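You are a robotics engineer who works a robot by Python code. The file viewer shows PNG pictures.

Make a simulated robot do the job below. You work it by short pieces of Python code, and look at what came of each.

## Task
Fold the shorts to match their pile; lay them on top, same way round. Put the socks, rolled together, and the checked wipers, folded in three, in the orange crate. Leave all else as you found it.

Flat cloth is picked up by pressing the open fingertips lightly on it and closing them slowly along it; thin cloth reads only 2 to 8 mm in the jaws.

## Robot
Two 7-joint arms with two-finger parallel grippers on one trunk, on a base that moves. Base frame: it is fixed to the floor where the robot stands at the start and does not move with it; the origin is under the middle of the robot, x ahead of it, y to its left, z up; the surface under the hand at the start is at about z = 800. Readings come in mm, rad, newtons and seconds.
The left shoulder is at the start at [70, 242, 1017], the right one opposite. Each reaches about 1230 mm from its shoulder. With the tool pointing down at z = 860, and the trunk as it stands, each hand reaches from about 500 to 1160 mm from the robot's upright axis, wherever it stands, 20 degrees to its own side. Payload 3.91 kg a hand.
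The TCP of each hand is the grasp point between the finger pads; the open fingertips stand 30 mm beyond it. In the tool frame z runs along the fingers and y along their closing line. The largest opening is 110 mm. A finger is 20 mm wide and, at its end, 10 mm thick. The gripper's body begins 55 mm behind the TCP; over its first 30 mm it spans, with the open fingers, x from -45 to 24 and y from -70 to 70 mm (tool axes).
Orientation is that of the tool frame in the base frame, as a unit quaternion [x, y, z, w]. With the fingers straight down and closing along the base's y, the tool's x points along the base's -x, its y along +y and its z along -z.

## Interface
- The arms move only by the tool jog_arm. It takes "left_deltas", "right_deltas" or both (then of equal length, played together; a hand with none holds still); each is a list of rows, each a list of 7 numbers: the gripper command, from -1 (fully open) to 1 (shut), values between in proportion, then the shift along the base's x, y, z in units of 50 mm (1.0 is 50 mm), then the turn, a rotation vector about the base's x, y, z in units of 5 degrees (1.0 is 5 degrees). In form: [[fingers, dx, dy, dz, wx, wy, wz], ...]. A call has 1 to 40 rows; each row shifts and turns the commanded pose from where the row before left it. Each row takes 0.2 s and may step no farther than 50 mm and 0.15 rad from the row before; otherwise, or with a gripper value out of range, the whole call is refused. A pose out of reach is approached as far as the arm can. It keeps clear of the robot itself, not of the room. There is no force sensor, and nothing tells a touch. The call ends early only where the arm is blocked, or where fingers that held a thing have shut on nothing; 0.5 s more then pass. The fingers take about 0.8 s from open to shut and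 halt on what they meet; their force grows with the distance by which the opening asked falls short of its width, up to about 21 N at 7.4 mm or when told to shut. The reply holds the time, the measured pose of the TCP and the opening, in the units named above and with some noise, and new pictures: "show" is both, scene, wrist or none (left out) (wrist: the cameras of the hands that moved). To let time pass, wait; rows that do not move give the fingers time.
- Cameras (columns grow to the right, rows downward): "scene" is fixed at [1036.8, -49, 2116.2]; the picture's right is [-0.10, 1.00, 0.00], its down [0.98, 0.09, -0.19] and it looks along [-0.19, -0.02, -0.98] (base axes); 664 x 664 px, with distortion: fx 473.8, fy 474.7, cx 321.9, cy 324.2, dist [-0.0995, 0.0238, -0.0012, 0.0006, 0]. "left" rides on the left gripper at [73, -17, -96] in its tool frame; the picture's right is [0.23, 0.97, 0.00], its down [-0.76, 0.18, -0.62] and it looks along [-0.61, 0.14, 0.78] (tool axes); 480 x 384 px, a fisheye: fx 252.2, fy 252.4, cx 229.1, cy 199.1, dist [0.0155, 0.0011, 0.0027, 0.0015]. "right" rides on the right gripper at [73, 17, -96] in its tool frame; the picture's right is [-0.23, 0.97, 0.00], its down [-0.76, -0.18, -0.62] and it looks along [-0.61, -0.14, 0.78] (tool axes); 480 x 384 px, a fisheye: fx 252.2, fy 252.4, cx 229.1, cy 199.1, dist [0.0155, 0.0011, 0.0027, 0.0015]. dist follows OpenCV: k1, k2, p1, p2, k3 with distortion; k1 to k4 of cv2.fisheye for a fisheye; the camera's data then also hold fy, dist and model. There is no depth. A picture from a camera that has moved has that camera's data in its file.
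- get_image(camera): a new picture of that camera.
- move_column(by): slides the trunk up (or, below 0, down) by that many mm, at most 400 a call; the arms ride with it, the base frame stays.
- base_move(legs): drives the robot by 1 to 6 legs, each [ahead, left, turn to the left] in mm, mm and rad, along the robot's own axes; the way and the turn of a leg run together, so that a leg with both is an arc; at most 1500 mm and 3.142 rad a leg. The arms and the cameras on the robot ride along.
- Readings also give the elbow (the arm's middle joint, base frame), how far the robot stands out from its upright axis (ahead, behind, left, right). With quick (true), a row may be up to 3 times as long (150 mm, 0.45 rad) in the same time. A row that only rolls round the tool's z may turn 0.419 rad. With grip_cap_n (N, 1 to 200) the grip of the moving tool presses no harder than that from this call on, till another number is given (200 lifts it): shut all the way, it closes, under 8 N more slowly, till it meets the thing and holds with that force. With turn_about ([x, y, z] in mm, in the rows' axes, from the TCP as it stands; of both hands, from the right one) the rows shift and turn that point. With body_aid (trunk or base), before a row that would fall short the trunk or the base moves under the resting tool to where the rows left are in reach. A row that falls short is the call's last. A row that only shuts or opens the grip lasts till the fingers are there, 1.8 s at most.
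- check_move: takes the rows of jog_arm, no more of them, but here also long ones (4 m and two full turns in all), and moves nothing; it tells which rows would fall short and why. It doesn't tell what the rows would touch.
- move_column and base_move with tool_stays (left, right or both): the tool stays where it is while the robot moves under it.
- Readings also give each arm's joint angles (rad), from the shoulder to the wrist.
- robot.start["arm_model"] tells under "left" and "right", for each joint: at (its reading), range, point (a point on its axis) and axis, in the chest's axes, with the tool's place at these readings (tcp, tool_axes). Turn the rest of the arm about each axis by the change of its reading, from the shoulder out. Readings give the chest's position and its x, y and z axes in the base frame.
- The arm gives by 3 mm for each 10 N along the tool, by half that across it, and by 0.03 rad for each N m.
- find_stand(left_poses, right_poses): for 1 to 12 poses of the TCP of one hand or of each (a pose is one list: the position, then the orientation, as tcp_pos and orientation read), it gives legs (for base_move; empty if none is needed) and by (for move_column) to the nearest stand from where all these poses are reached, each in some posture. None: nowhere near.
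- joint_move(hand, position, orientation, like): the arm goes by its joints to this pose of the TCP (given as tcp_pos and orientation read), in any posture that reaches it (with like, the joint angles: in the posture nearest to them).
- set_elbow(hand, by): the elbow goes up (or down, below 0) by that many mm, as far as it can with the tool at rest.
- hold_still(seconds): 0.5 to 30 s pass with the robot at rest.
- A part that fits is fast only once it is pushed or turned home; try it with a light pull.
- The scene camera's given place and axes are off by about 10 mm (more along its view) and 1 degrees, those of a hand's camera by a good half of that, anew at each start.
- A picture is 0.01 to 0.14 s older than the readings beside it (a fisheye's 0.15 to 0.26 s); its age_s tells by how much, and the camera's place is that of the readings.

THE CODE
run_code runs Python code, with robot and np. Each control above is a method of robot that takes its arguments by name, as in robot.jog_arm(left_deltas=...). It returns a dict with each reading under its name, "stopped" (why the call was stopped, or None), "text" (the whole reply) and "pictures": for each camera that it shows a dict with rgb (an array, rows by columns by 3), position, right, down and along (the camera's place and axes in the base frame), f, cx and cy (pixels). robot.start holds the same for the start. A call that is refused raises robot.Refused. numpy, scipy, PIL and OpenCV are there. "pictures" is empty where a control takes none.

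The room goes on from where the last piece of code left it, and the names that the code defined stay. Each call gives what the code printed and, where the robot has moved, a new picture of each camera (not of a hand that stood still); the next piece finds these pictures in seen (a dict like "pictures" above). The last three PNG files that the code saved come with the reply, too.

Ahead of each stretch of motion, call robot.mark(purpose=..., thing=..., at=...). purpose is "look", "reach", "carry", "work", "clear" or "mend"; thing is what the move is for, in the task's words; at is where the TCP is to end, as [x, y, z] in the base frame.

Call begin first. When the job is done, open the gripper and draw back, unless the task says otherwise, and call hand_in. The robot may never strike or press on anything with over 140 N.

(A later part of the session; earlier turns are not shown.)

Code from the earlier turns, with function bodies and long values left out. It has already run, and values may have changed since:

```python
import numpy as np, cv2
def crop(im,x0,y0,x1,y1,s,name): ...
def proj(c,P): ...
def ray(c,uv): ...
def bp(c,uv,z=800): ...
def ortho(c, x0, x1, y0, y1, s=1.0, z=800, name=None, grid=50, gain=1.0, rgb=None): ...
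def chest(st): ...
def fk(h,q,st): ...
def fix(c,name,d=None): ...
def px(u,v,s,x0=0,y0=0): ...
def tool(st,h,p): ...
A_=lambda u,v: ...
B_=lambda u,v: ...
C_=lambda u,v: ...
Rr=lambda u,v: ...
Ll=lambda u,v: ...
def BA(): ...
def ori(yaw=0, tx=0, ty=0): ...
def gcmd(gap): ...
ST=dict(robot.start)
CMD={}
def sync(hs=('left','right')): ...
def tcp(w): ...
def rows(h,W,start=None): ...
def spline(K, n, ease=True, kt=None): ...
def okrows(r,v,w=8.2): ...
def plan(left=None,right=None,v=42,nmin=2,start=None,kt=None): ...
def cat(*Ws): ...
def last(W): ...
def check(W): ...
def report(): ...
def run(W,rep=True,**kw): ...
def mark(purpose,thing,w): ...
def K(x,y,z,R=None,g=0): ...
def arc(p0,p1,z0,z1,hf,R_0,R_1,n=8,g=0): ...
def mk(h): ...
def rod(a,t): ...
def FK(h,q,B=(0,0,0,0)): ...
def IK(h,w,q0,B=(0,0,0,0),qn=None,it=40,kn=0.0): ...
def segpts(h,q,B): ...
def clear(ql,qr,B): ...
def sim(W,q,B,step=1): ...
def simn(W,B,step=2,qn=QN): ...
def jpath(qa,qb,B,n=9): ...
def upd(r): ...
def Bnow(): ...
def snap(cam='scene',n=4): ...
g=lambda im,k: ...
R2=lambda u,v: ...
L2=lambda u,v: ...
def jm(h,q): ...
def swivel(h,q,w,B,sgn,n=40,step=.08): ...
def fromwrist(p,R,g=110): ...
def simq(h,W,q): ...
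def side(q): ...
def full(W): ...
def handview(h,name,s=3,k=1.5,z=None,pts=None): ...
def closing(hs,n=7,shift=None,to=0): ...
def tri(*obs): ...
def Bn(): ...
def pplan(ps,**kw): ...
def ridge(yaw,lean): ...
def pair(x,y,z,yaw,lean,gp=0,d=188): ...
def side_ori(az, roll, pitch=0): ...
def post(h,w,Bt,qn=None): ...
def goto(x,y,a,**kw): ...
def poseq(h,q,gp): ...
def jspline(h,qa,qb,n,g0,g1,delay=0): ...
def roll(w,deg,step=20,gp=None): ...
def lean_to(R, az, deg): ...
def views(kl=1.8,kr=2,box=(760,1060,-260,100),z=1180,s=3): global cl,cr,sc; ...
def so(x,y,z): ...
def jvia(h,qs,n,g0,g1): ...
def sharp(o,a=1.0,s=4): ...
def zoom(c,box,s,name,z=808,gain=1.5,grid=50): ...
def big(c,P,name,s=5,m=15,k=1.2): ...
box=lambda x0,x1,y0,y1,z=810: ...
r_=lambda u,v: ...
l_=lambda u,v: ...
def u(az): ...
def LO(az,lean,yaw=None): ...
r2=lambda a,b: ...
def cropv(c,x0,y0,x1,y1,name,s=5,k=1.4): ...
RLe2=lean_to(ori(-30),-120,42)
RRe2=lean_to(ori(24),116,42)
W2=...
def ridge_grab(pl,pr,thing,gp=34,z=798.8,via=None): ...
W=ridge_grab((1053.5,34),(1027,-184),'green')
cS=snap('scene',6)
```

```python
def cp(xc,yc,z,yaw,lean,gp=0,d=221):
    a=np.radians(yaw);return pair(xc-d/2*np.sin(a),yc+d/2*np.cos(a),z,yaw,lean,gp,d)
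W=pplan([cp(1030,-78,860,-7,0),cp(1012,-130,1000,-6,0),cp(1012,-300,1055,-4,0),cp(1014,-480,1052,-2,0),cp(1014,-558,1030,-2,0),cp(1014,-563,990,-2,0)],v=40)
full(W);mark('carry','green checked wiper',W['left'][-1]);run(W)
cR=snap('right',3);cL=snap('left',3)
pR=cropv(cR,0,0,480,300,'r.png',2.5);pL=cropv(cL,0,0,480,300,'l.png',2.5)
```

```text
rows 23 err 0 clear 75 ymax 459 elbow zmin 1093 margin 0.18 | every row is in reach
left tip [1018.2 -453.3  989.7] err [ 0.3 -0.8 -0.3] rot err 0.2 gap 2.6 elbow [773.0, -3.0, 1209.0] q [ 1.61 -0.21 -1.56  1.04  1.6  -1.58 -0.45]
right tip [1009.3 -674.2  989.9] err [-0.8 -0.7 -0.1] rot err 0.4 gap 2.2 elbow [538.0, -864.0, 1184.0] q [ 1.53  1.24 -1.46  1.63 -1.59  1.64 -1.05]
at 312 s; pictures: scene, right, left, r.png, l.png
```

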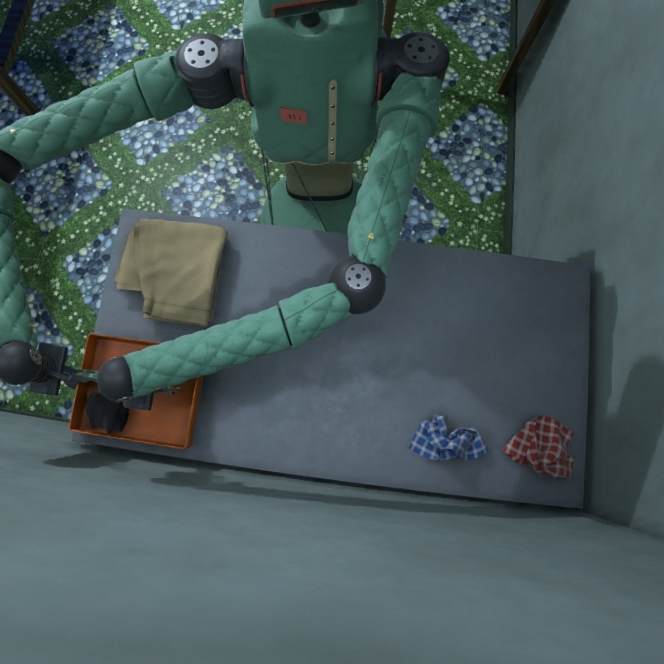

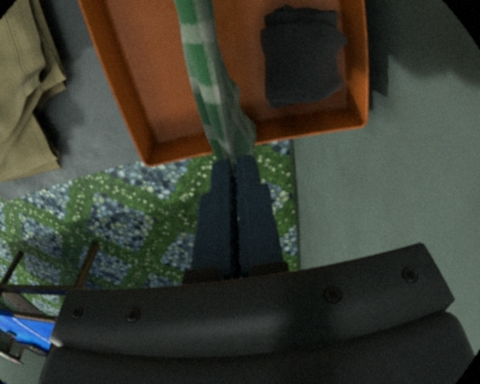

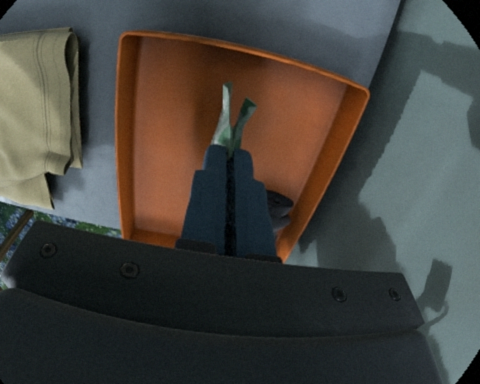

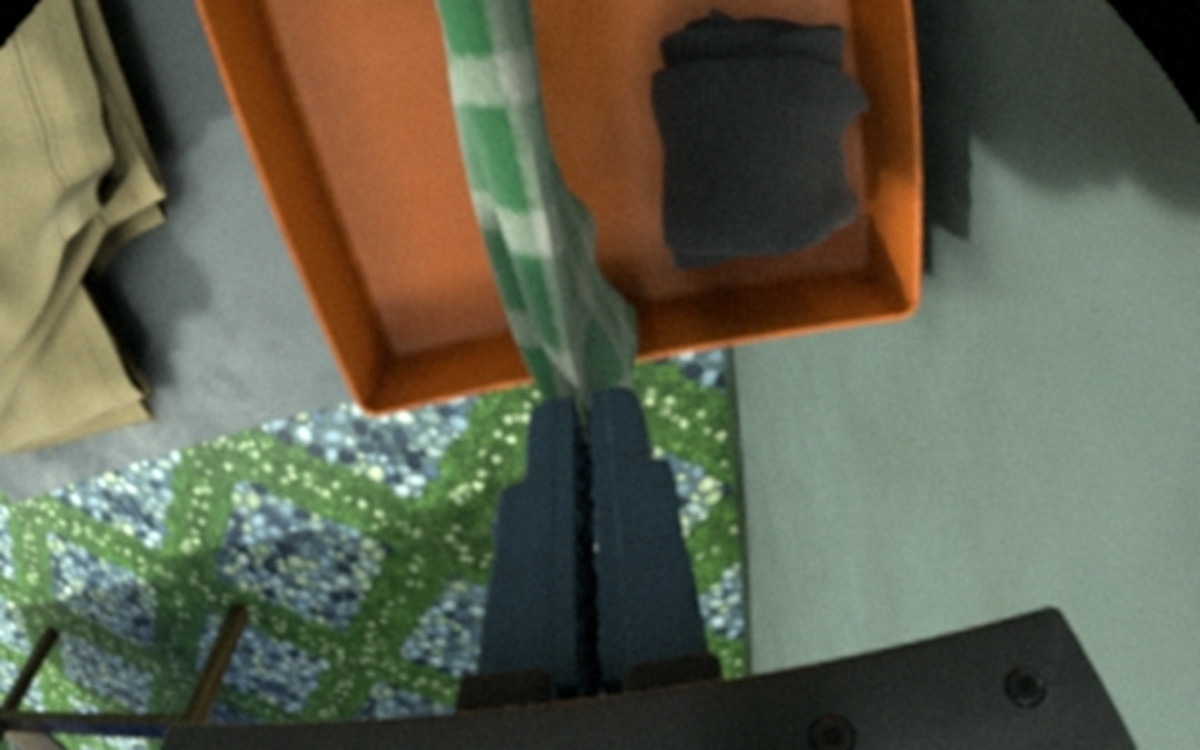

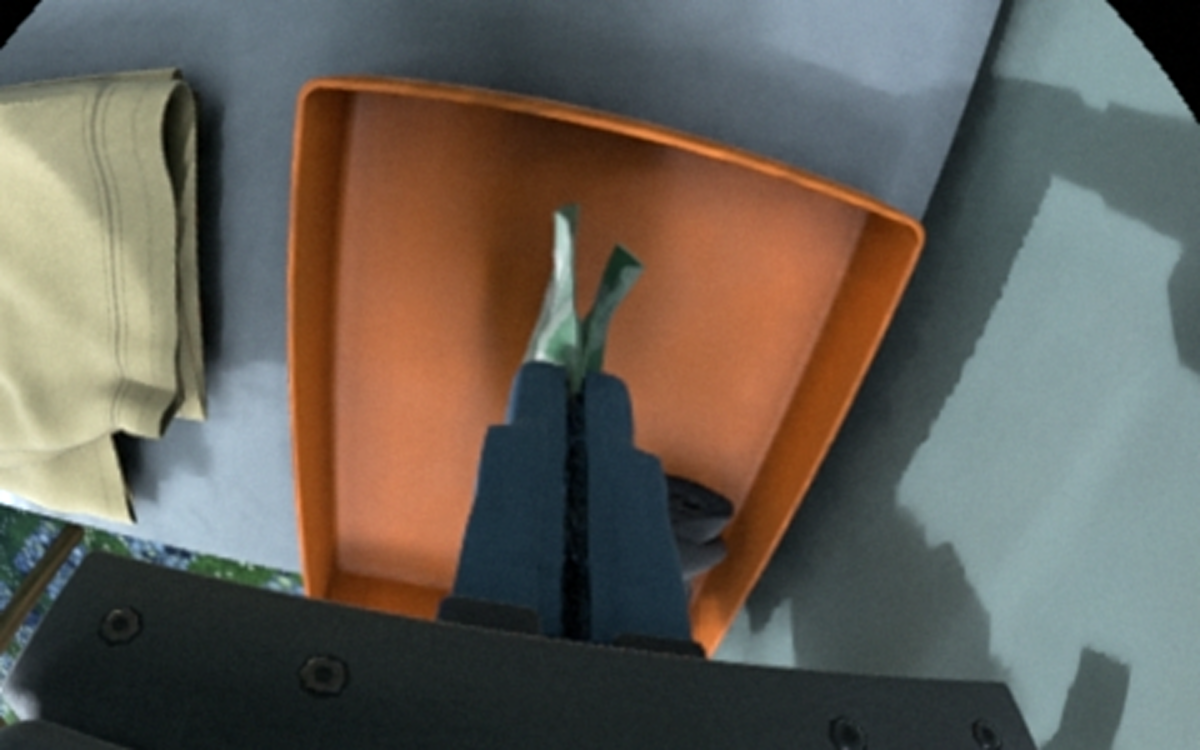

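```python
print(bp(cL,px(565,208,2.5),824),bp(cL,px(622,250,2.5),920))
W=pplan([cp(1010,-563,968,-2,0),cp(968,-563,932,-2,0),cp(932,-563,898,-2,-4),cp(925,-563,876,-2,-12)],v=18)
full(W);mark('work','green checked wiper',W['left'][-1]);run(W)
cR=snap('right',3);cL=snap('left',3)
pR=cropv(cR,80,0,440,260,'r.png',3.5,1.6);pL=cropv(cL,80,20,440,280,'l.png',3.5,1.5)
```

```text
[[1014.53 -445.03  824.  ]] [[1031.01 -433.88  920.  ]]
rows 13 err 0 clear 76 ymax 161 elbow zmin 1124 margin 0.18 | every row is in reach
left tip [ 928.5 -452.8  875.7] err [-0.4 -0.2 -0.3] rot err 0.3 gap 2.6 elbow [774.0, 15.0, 1134.0] q [ 1.47 -0.17 -1.61  1.17  1.68 -1.57 -0.35]
right tip [ 920.5 -674.   875.3] err [-0.6 -0.5 -0.7] rot err 0.2 gap 1.9 elbow [505.0, -880.0, 1162.0] q [ 1.43  1.3  -1.56  1.72 -1.53  1.63 -1.03]
at 315 s; pictures: scene, right, left, r.png, l.png
```

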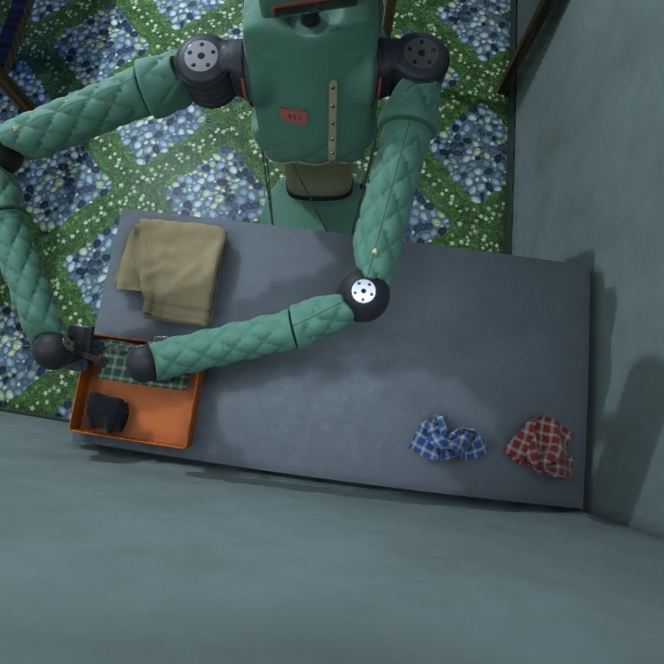

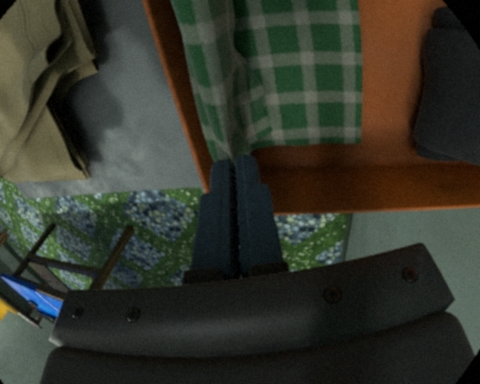

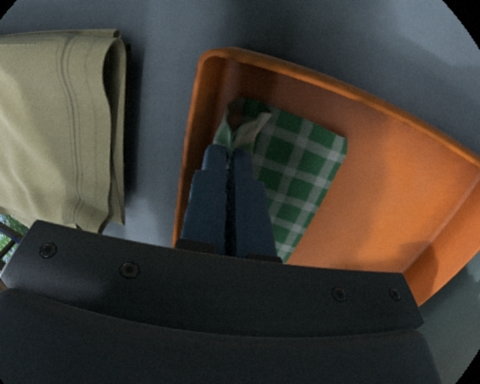

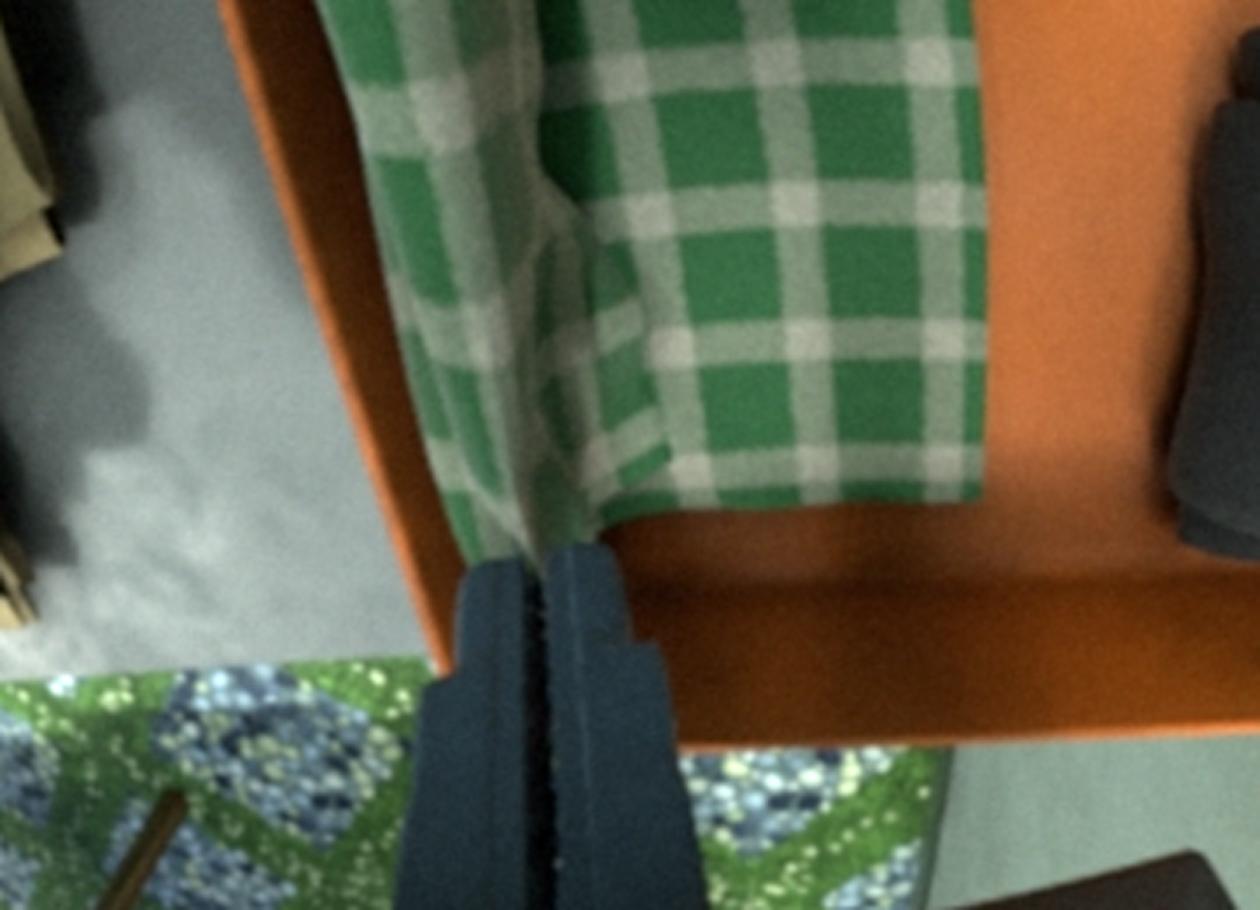

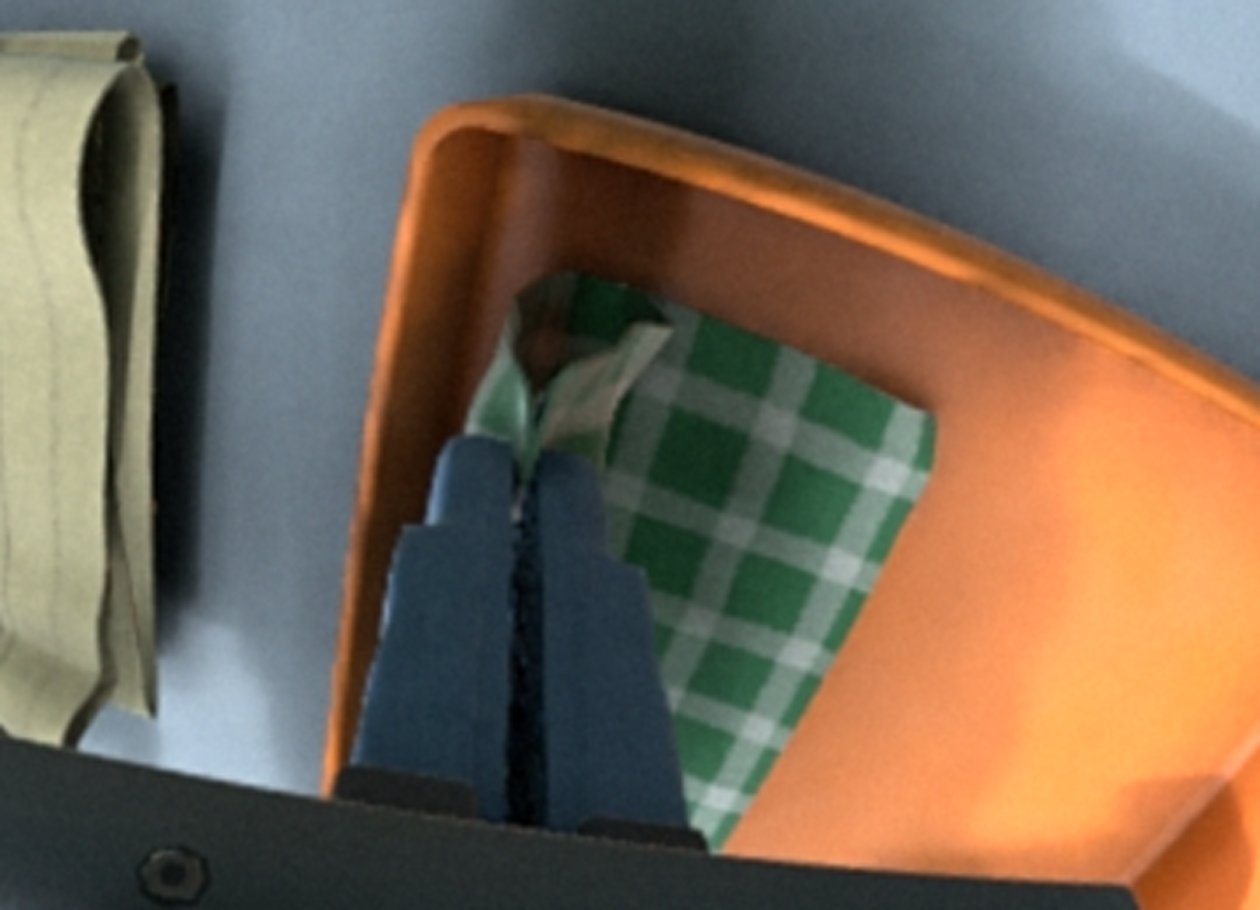

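```python
print(bp(cR,px(982,497,*pR),804),bp(cR,px(978,60,*pR),804),bp(cL,px(935,470,*pL),804),bp(cL,px(760,790,*pL),804))
print('A corners',bp(cR,px(670,450,*pR),806),bp(cL,px(668,325,*pL),806))
```

```text
[[1006.59 -703.13  804.  ]] [[1011.06 -607.07  804.  ]] [[1017.01 -452.87  804.  ]] [[1013.31 -567.74  804.  ]]
A corners [[ 935.84 -682.92  806.  ]] [[ 945.97 -437.96  806.  ]]
at 315 s; pictures: none, as the robot has not moved
```

```python
W=pplan([cp(958,-565,877,-2,-18),cp(984,-566,858,-2,-24),cp(999,-567,832,-2,-26),cp(1004,-567,815,-2,-26)],v=16)
full(W);mark('work','green checked wiper',W['left'][-1]);run(W)
cR=snap('right',3);cL=snap('left',3)
pR=cropv(cR,40,0,400,260,'r.png',3.5,1.8);pL=cropv(cL,40,20,400,280,'l.png',3.5,1.7)
```

```text
rows 11 err 41 clear 76 ymax 161 elbow zmin 1086 margin 0.00 | left hand would fall short: row 8, 9, 10 (row 8: joint 2 at its end (1 is at the shoulder); short by 7.0 mm and 0.0 rad; no clear posture reaches the last pose from here; it does with the base 100.0 mm ahead and 0.0 to the left; it does with the tool turned by [-0.017, -0.524, 0.0] rad about the base axes; with body_aid the robot looks for a place from which the rows are in reach)
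left tip [ 997.  -456.   842.7] err [-10.9   0.6  27.7] rot err 0.9 gap 2.2 elbow [746.0, -83.0, 1104.0] q [ 1.4  -0.36 -1.57  0.64  1.76 -1.75 -0.68]
right tip [ 992.7 -678.1  837.4] err [-7.5 -0.7 22.4] rot err 0.6 gap 1.9 elbow [605.0, -820.0, 1138.0] q [ 1.4   1.08 -1.58  1.36 -1.45  1.8  -1.16]
at 318 s; pictures: scene, right, left, r.png, l.png
```

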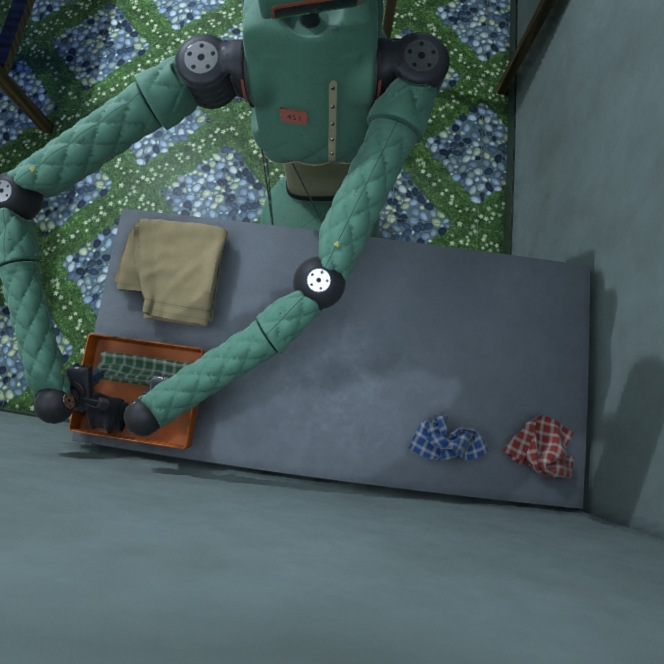

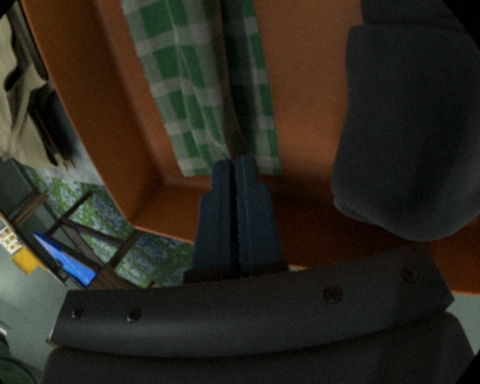

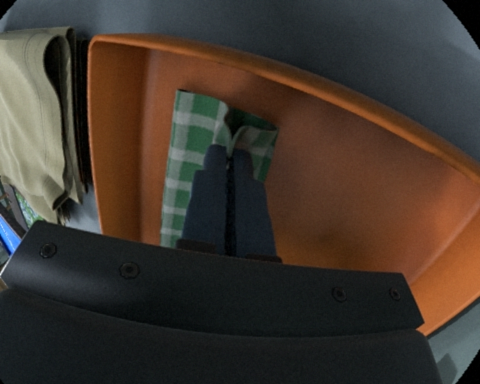

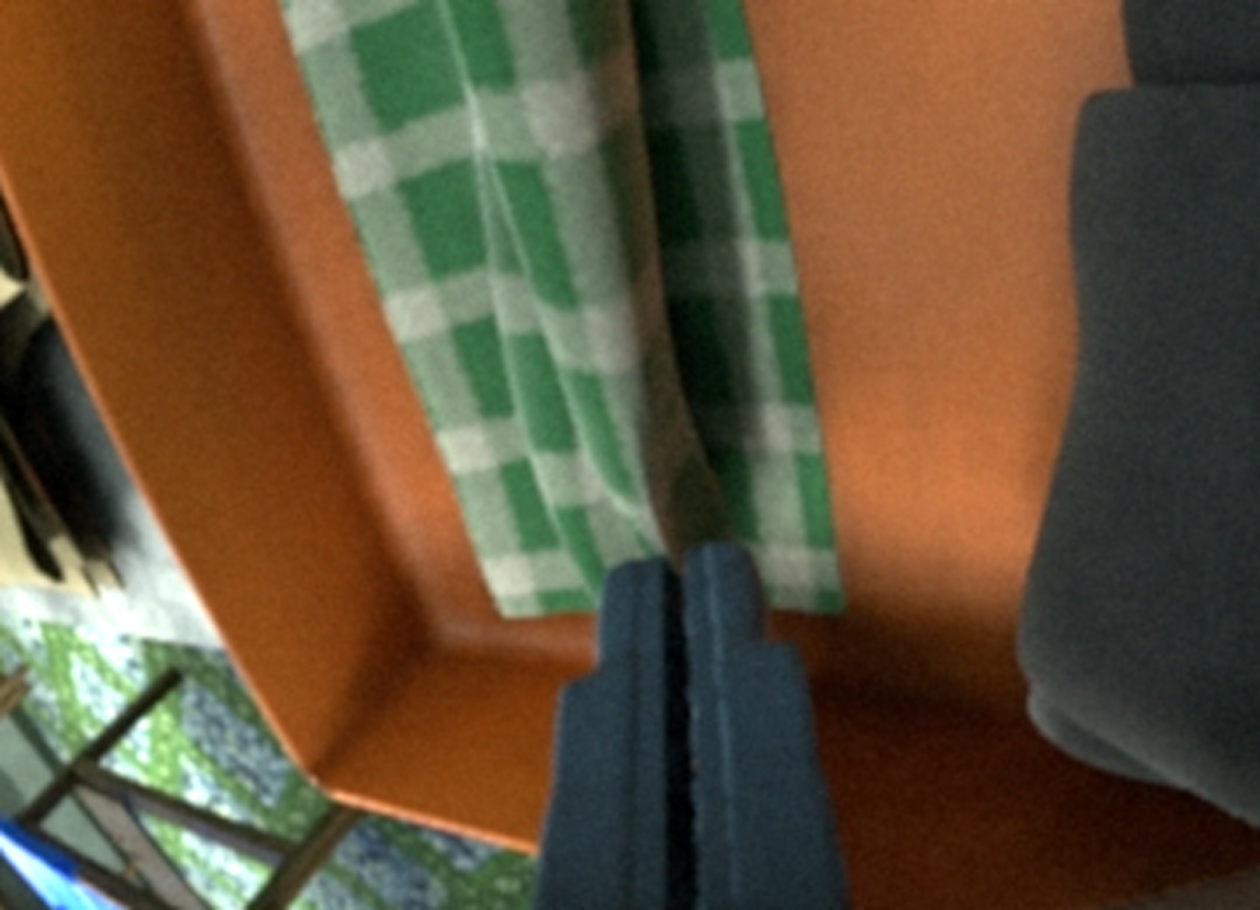

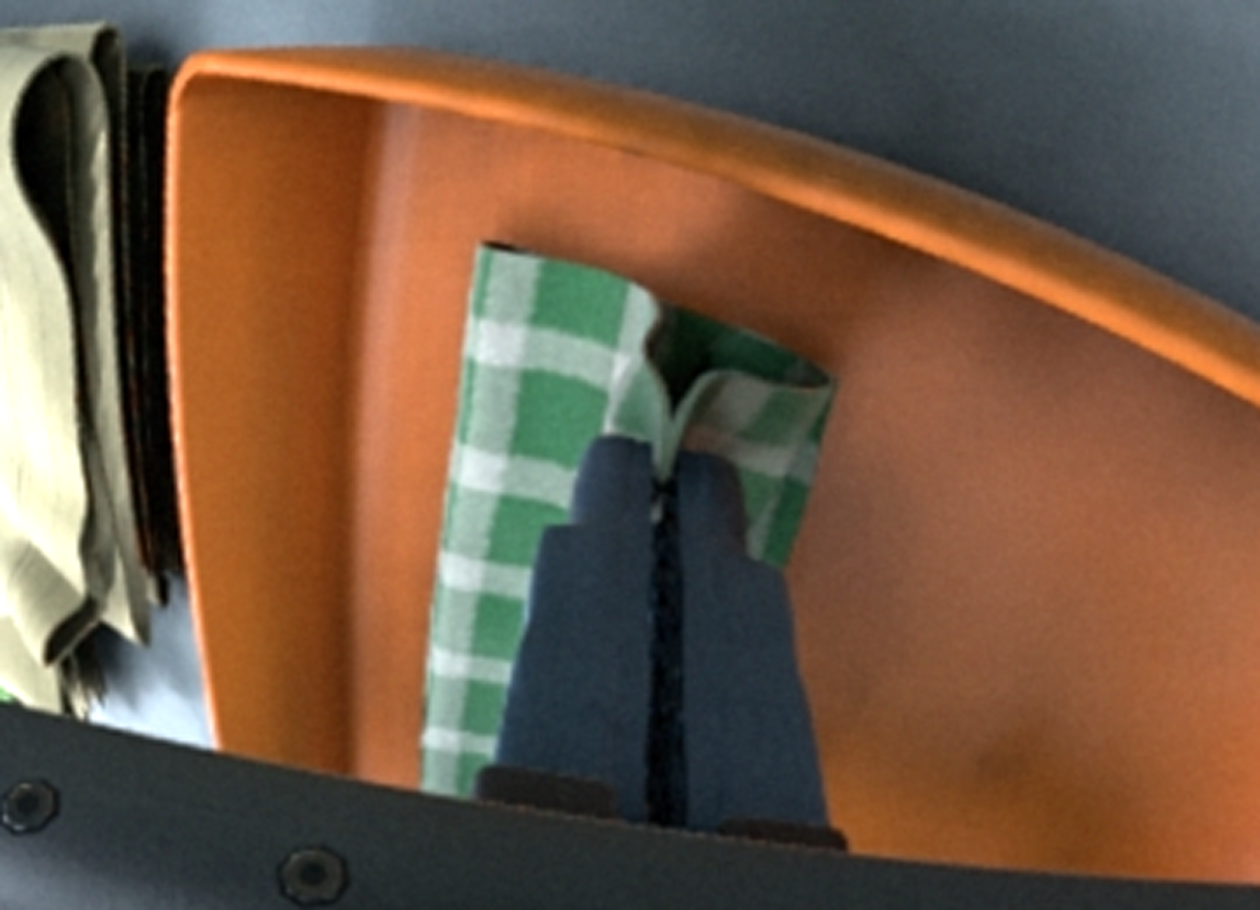

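```python
print(ST['text'][:1500])
cS=snap('scene',8);ortho(cS,880,1100,-740,-390,3.6,z=812,name='o.png',gain=1.5,grid=25)
pR=cropv(cR,100,0,320,200,'r.png',5,2.6)
```

```text
clock: 317.6
left_tcp_pos: [1009.7, -456.4, 869.9]
left_orientation: [0.701, 0.679, -0.151, -0.156]
left_finger_gap: 2.2
left_joint angles: [1.403, -0.356, -1.569, 0.637, 1.761, -1.749, -0.677]
left_elbow: [746.0, -83.0, 1104.0]
left hand out of reach, approached as far as the arm can: row 8 (row 8: joint 2 at its end (1 is at the shoulder); short by 7.0 mm and 0.0 rad)
right_tcp_pos: [1005.6, -678.4, 864.5]
right_orientation: [0.701, 0.678, -0.155, -0.157]
right_finger_gap: 1.9
right_joint angles: [1.4, 1.082, -1.581, 1.363, -1.452, 1.799, -1.157]
right_elbow: [605.0, -820.0, 1138.0]
left joints allow a turn about the tool's z of: [2.269, -3.665]
right joints allow a turn about the tool's z of: [4.189, -1.745]
trunk travel left (down, up): [-633.0, 307.0]
robot x, y, heading: [191.9, -149.7, 0.086]
stands out: [940.0, 270.0, 320.0, 790.0]
chest position: [205.5, -157.2, 1186.0]
chest axes: [[0.9961, 0.0876, -0.0105], [-0.0876, 0.9961, 0.0067], [0.011, -0.0057, 0.9999]]
at 318 s; pictures: o.png, r.png
```

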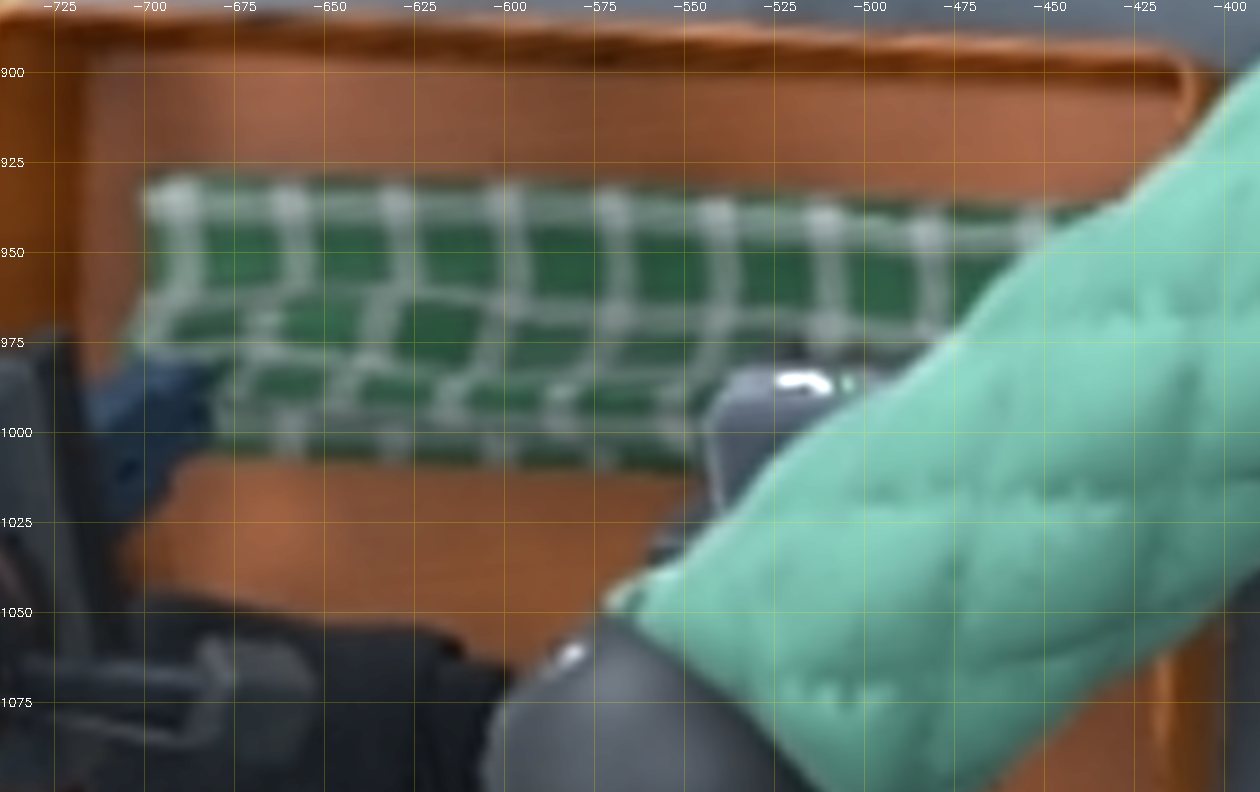

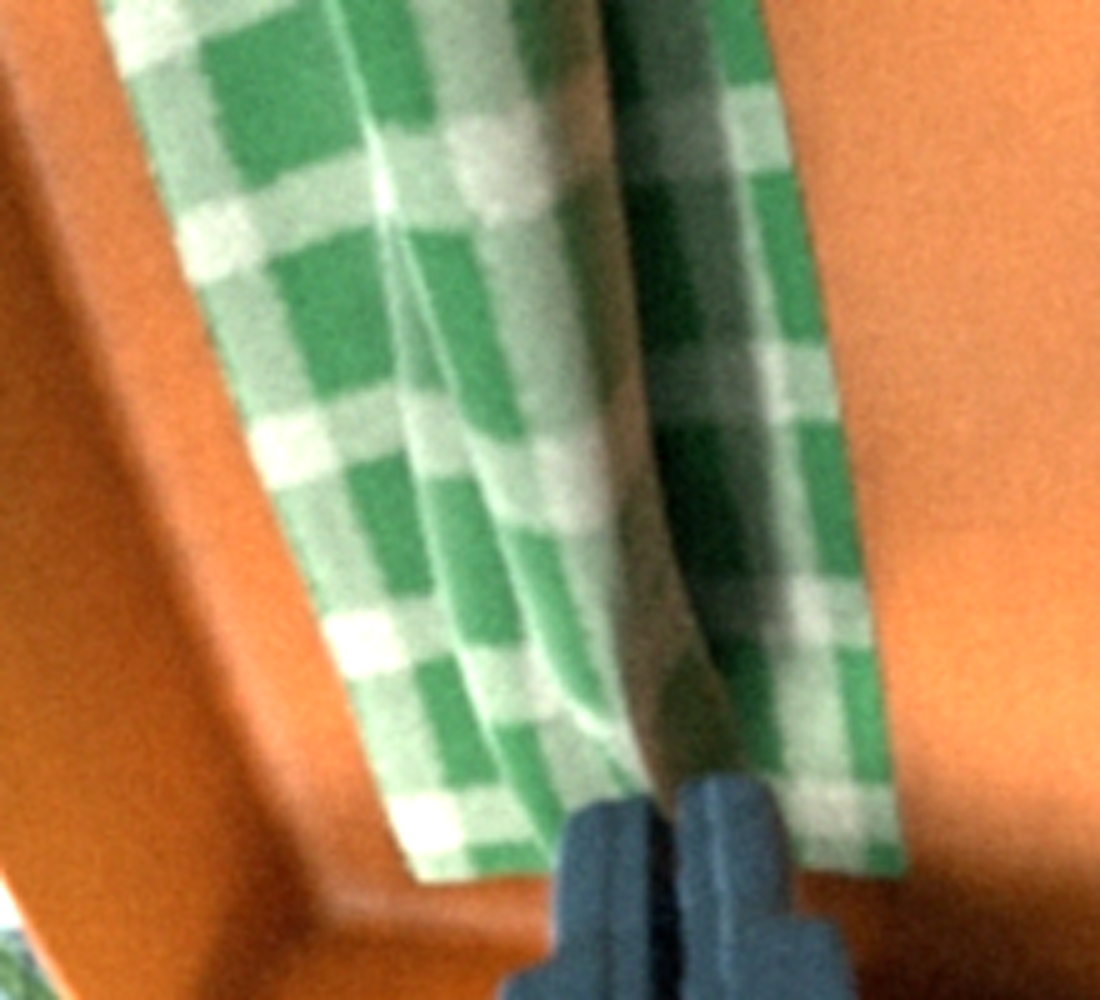

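```python
cL=snap('left',10);pL=cropv(cL,165,80,295,190,'l.png',10,2.6)
```

```text
at 318 s; pictures: l.png
```

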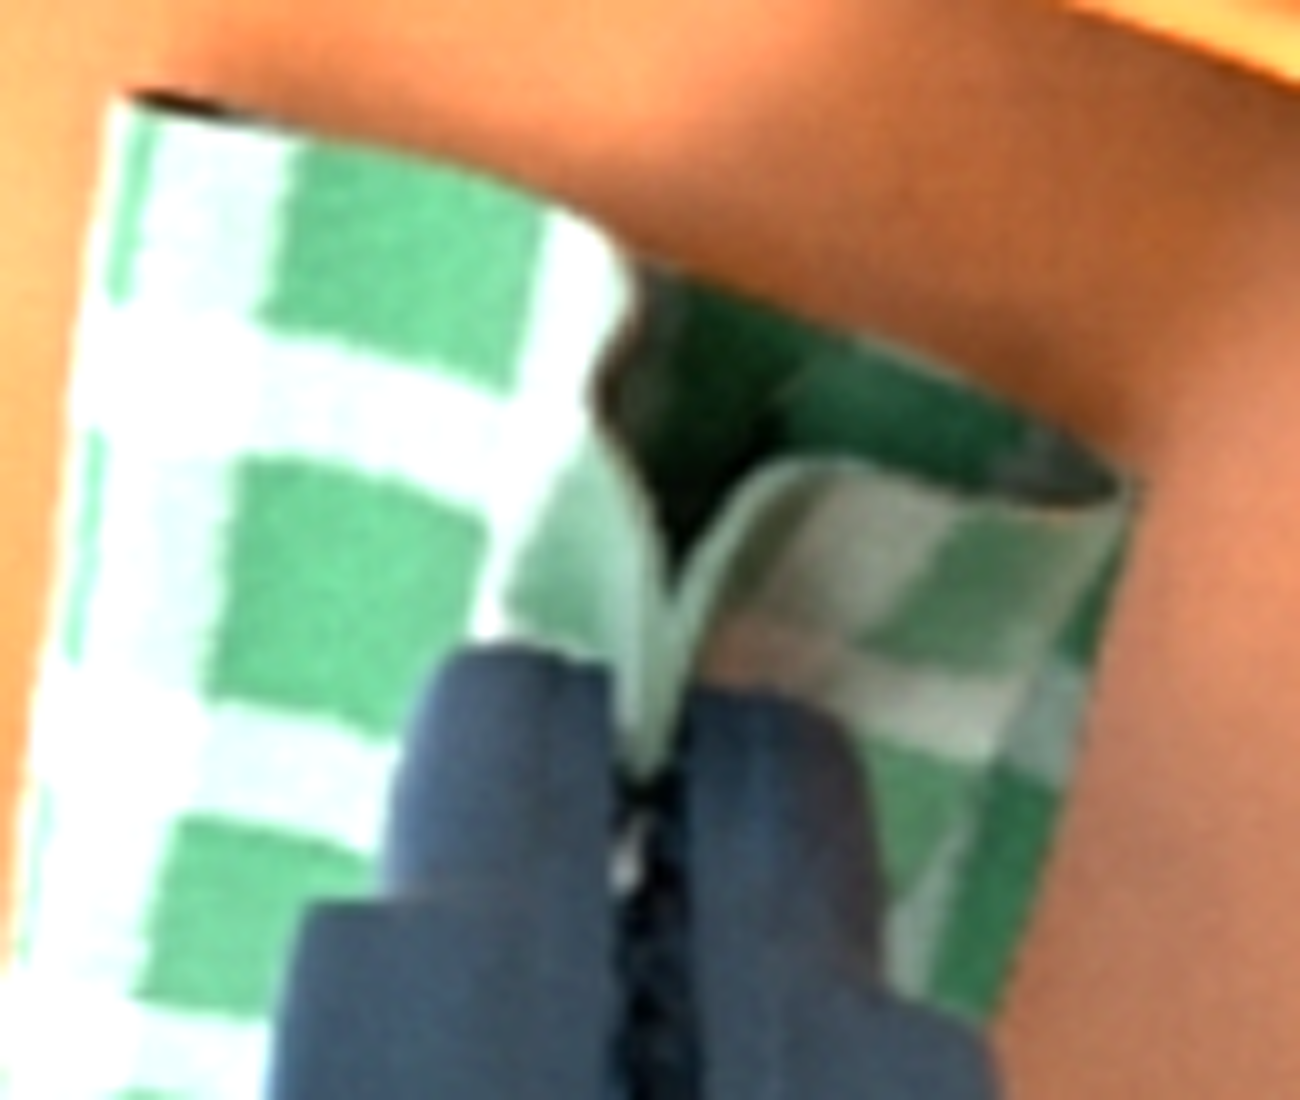

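```python
print([W[h][7][0].round(1) for h in W]);print(robot.check_move(left_deltas=[[1,0,0,0,0,0,0]])['text'])
def safe(W,purpose=None,thing=None,**kw):
    q=full(W);t=check(W)
    if 'every row is in reach' not in t: print('NOT RUN');return False
    if purpose: mark(purpose,thing,W[list(W)[0]][-1])
    return run(W,**kw)
for lean,x in((-26,990),(-20,1004),(-16,1004),(-10,1020),(0,1035)):
    q,e=IK('left',cp(x,-567,815,-2,lean)['left'],ST['left_joint angles'],Bn());print(lean,x,q.round(2),round(e,1))
```

```text
[array([1000.7, -456.5,  837.1]), array([ 993. , -677.4,  837.1])]
every row is in reach
-26 990 [ 1.37 -0.4  -1.59  0.55  1.75 -1.74 -0.73] 0.0
-20 1004 [ 1.39 -0.37 -1.61  0.61  1.7  -1.67 -0.7 ] 0.0
-16 1004 [ 1.4  -0.33 -1.62  0.71  1.67 -1.61 -0.64] 0.0
-10 1020 [ 1.41 -0.32 -1.65  0.75  1.62 -1.54 -0.62] 0.0
0 1035 [ 1.44 -0.28 -1.69  0.87  1.52 -1.42 -0.53] 0.0
at 318 s; pictures: scene
```

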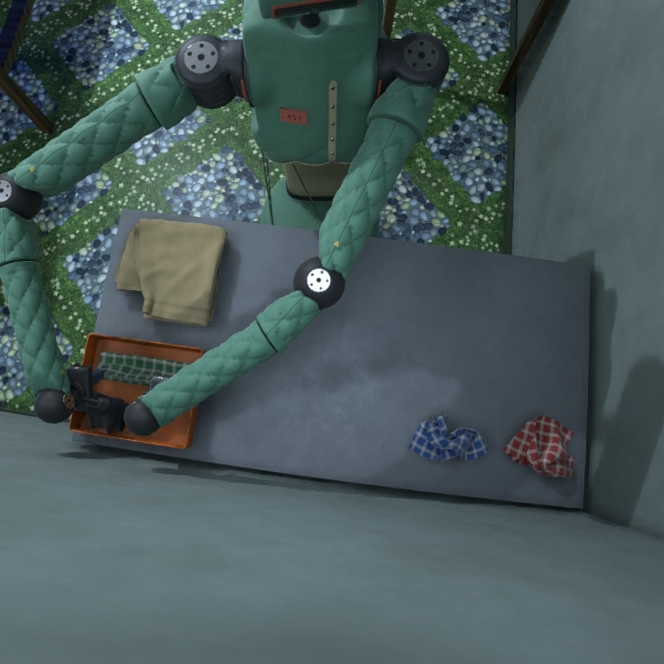

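```python
sync(['left']);CMD['right']=W['right'][7]
W=pplan([cp(982,-567,860,-2,-25),cp(955,-567,882,-2,-25),cp(928,-567,888,-2,-25),cp(915,-567,882,-2,-25),cp(914,-567,871,-2,-25)],v=18)
safe(W,'mend','green checked wiper')
cR=snap('right',4);cL=snap('left',4)
pR=cropv(cR,120,0,400,220,'r.png',4.5,1.8);pL=cropv(cL,150,60,380,240,'l.png',5.5,1.9)
```

```text
rows 10 err 0 clear 76 ymax 161 elbow zmin 1097 margin 0.02 | every row is in reach
left tip [ 918.4 -457.   871. ] err [ 0.5 -0.4  0. ] rot err 0.2 gap 2.2 elbow [764.0, -13.0, 1100.0] q [ 1.4  -0.22 -1.53  1.02  1.78 -1.72 -0.43]
right tip [ 909.1 -677.7  871.2] err [-1.  -0.3  0.2] rot err 0.1 gap 1.9 elbow [534.0, -865.0, 1156.0] q [ 1.42  1.24 -1.57  1.62 -1.43  1.8  -1.06]
at 320 s; pictures: scene, right, left, r.png, l.png
```

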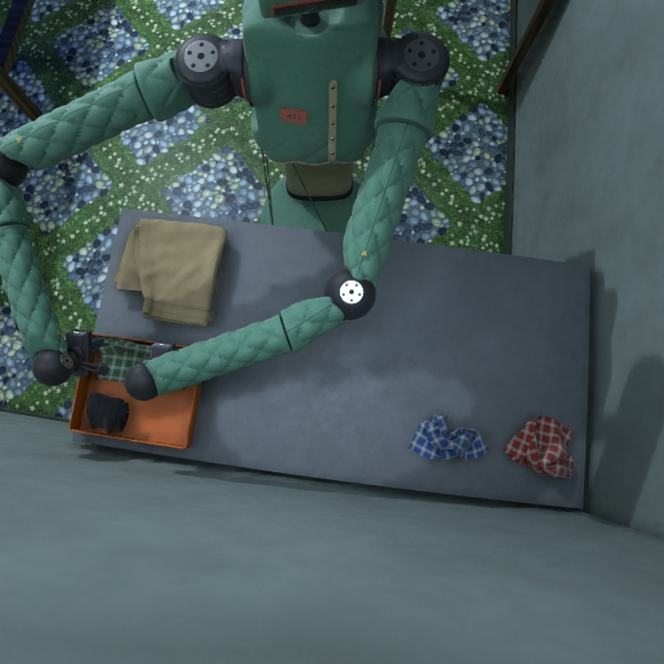

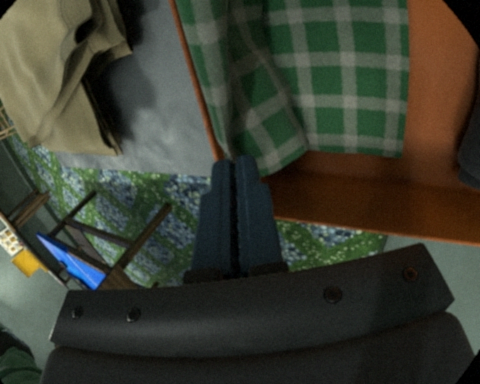

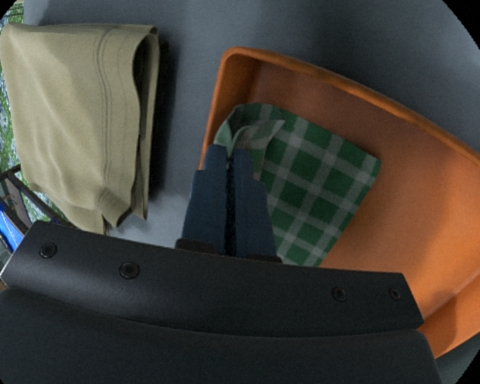

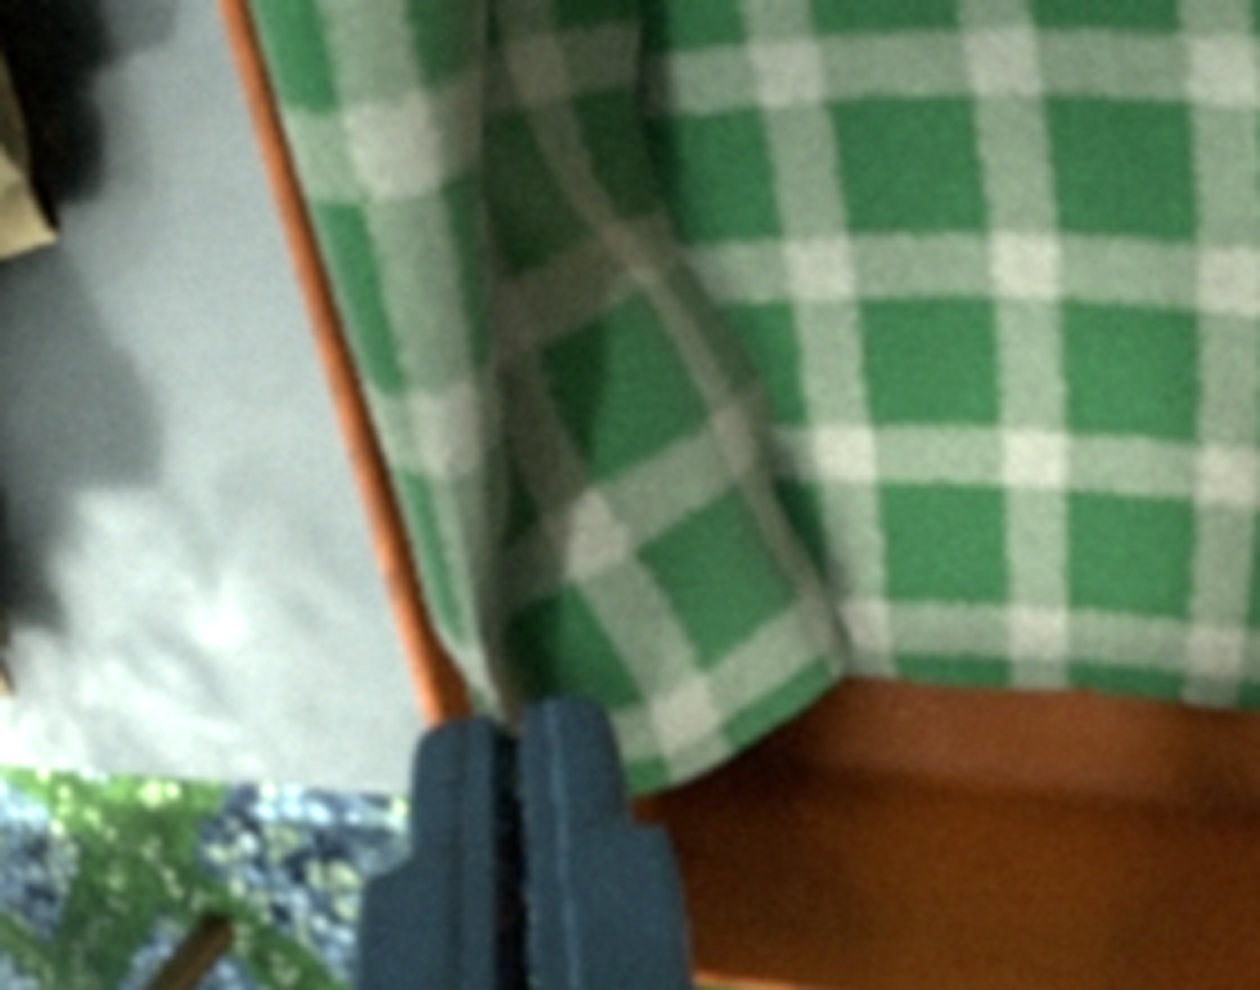

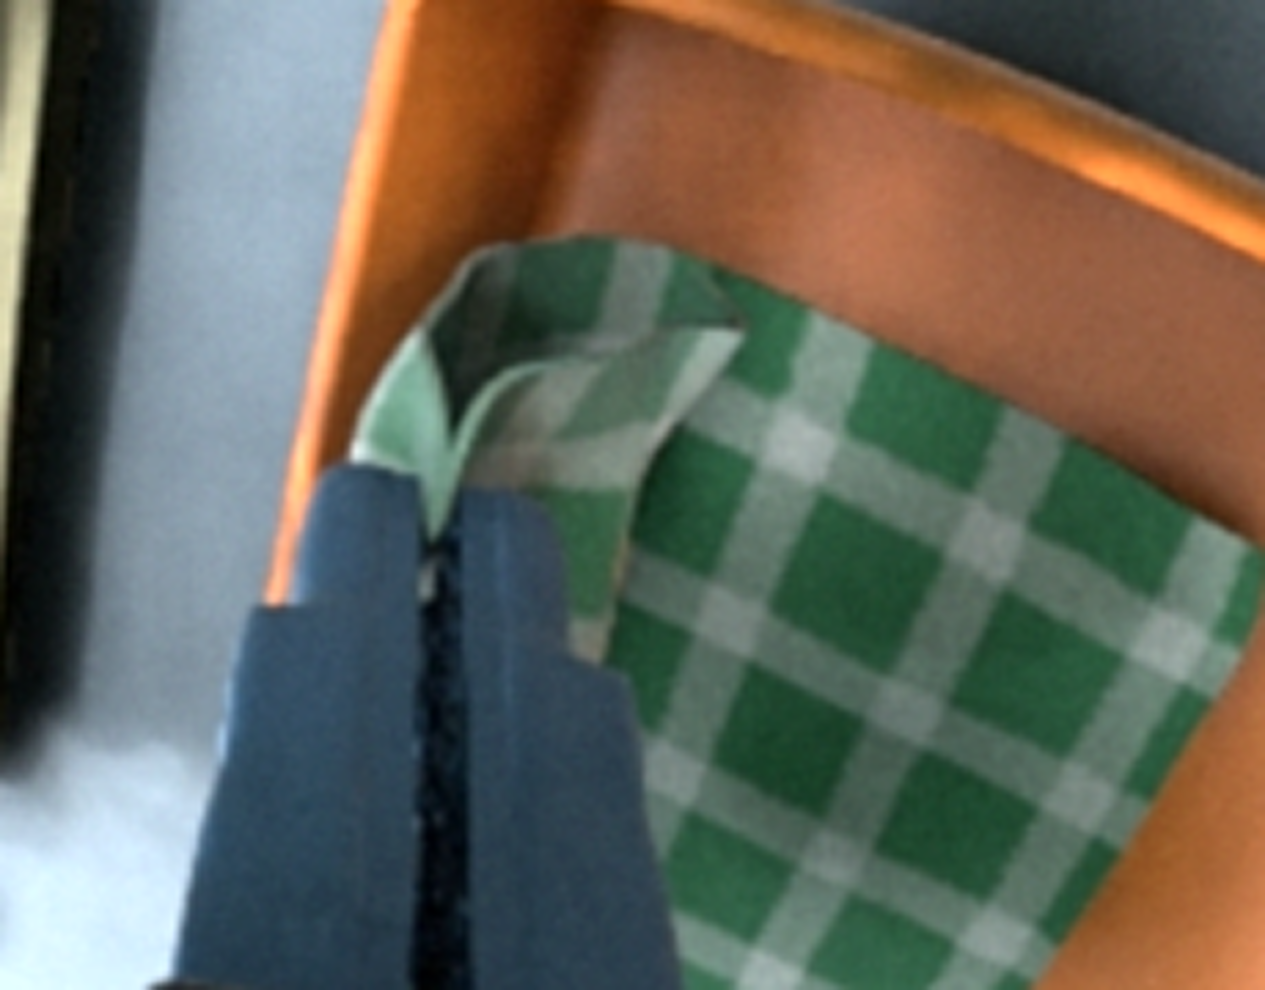

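```python
W=pplan([cp(938,-567,866,-2,-25),cp(968,-568,851,-2,-22),cp(992,-569,830,-2,-17),cp(1003,-569,814,-2,-15)],v=16)
safe(W,'work','green checked wiper')
cR=snap('right',4);cL=snap('left',4)
pR=cropv(cR,80,0,360,220,'r.png',4.5,2.2);pL=cropv(cL,130,70,330,240,'l.png',6,2.0)
```

```text
rows 10 err 0 clear 76 ymax 161 elbow zmin 1091 margin 0.07 | every row is in reach
left tip [1007.5 -458.8  814.2] err [ 0.6 -0.3  0.2] rot err 0.4 gap 2.2 elbow [752.0, -61.0, 1098.0] q [ 1.4  -0.31 -1.61  0.75  1.66 -1.61 -0.62]
right tip [ 998.3 -680.   814.1] err [-0.9 -0.5  0.1] rot err 0.3 gap 1.9 elbow [581.0, -836.0, 1138.0] q [ 1.39  1.14 -1.59  1.45 -1.53  1.61 -1.13]
at 323 s; pictures: scene, right, left, r.png, l.png
```

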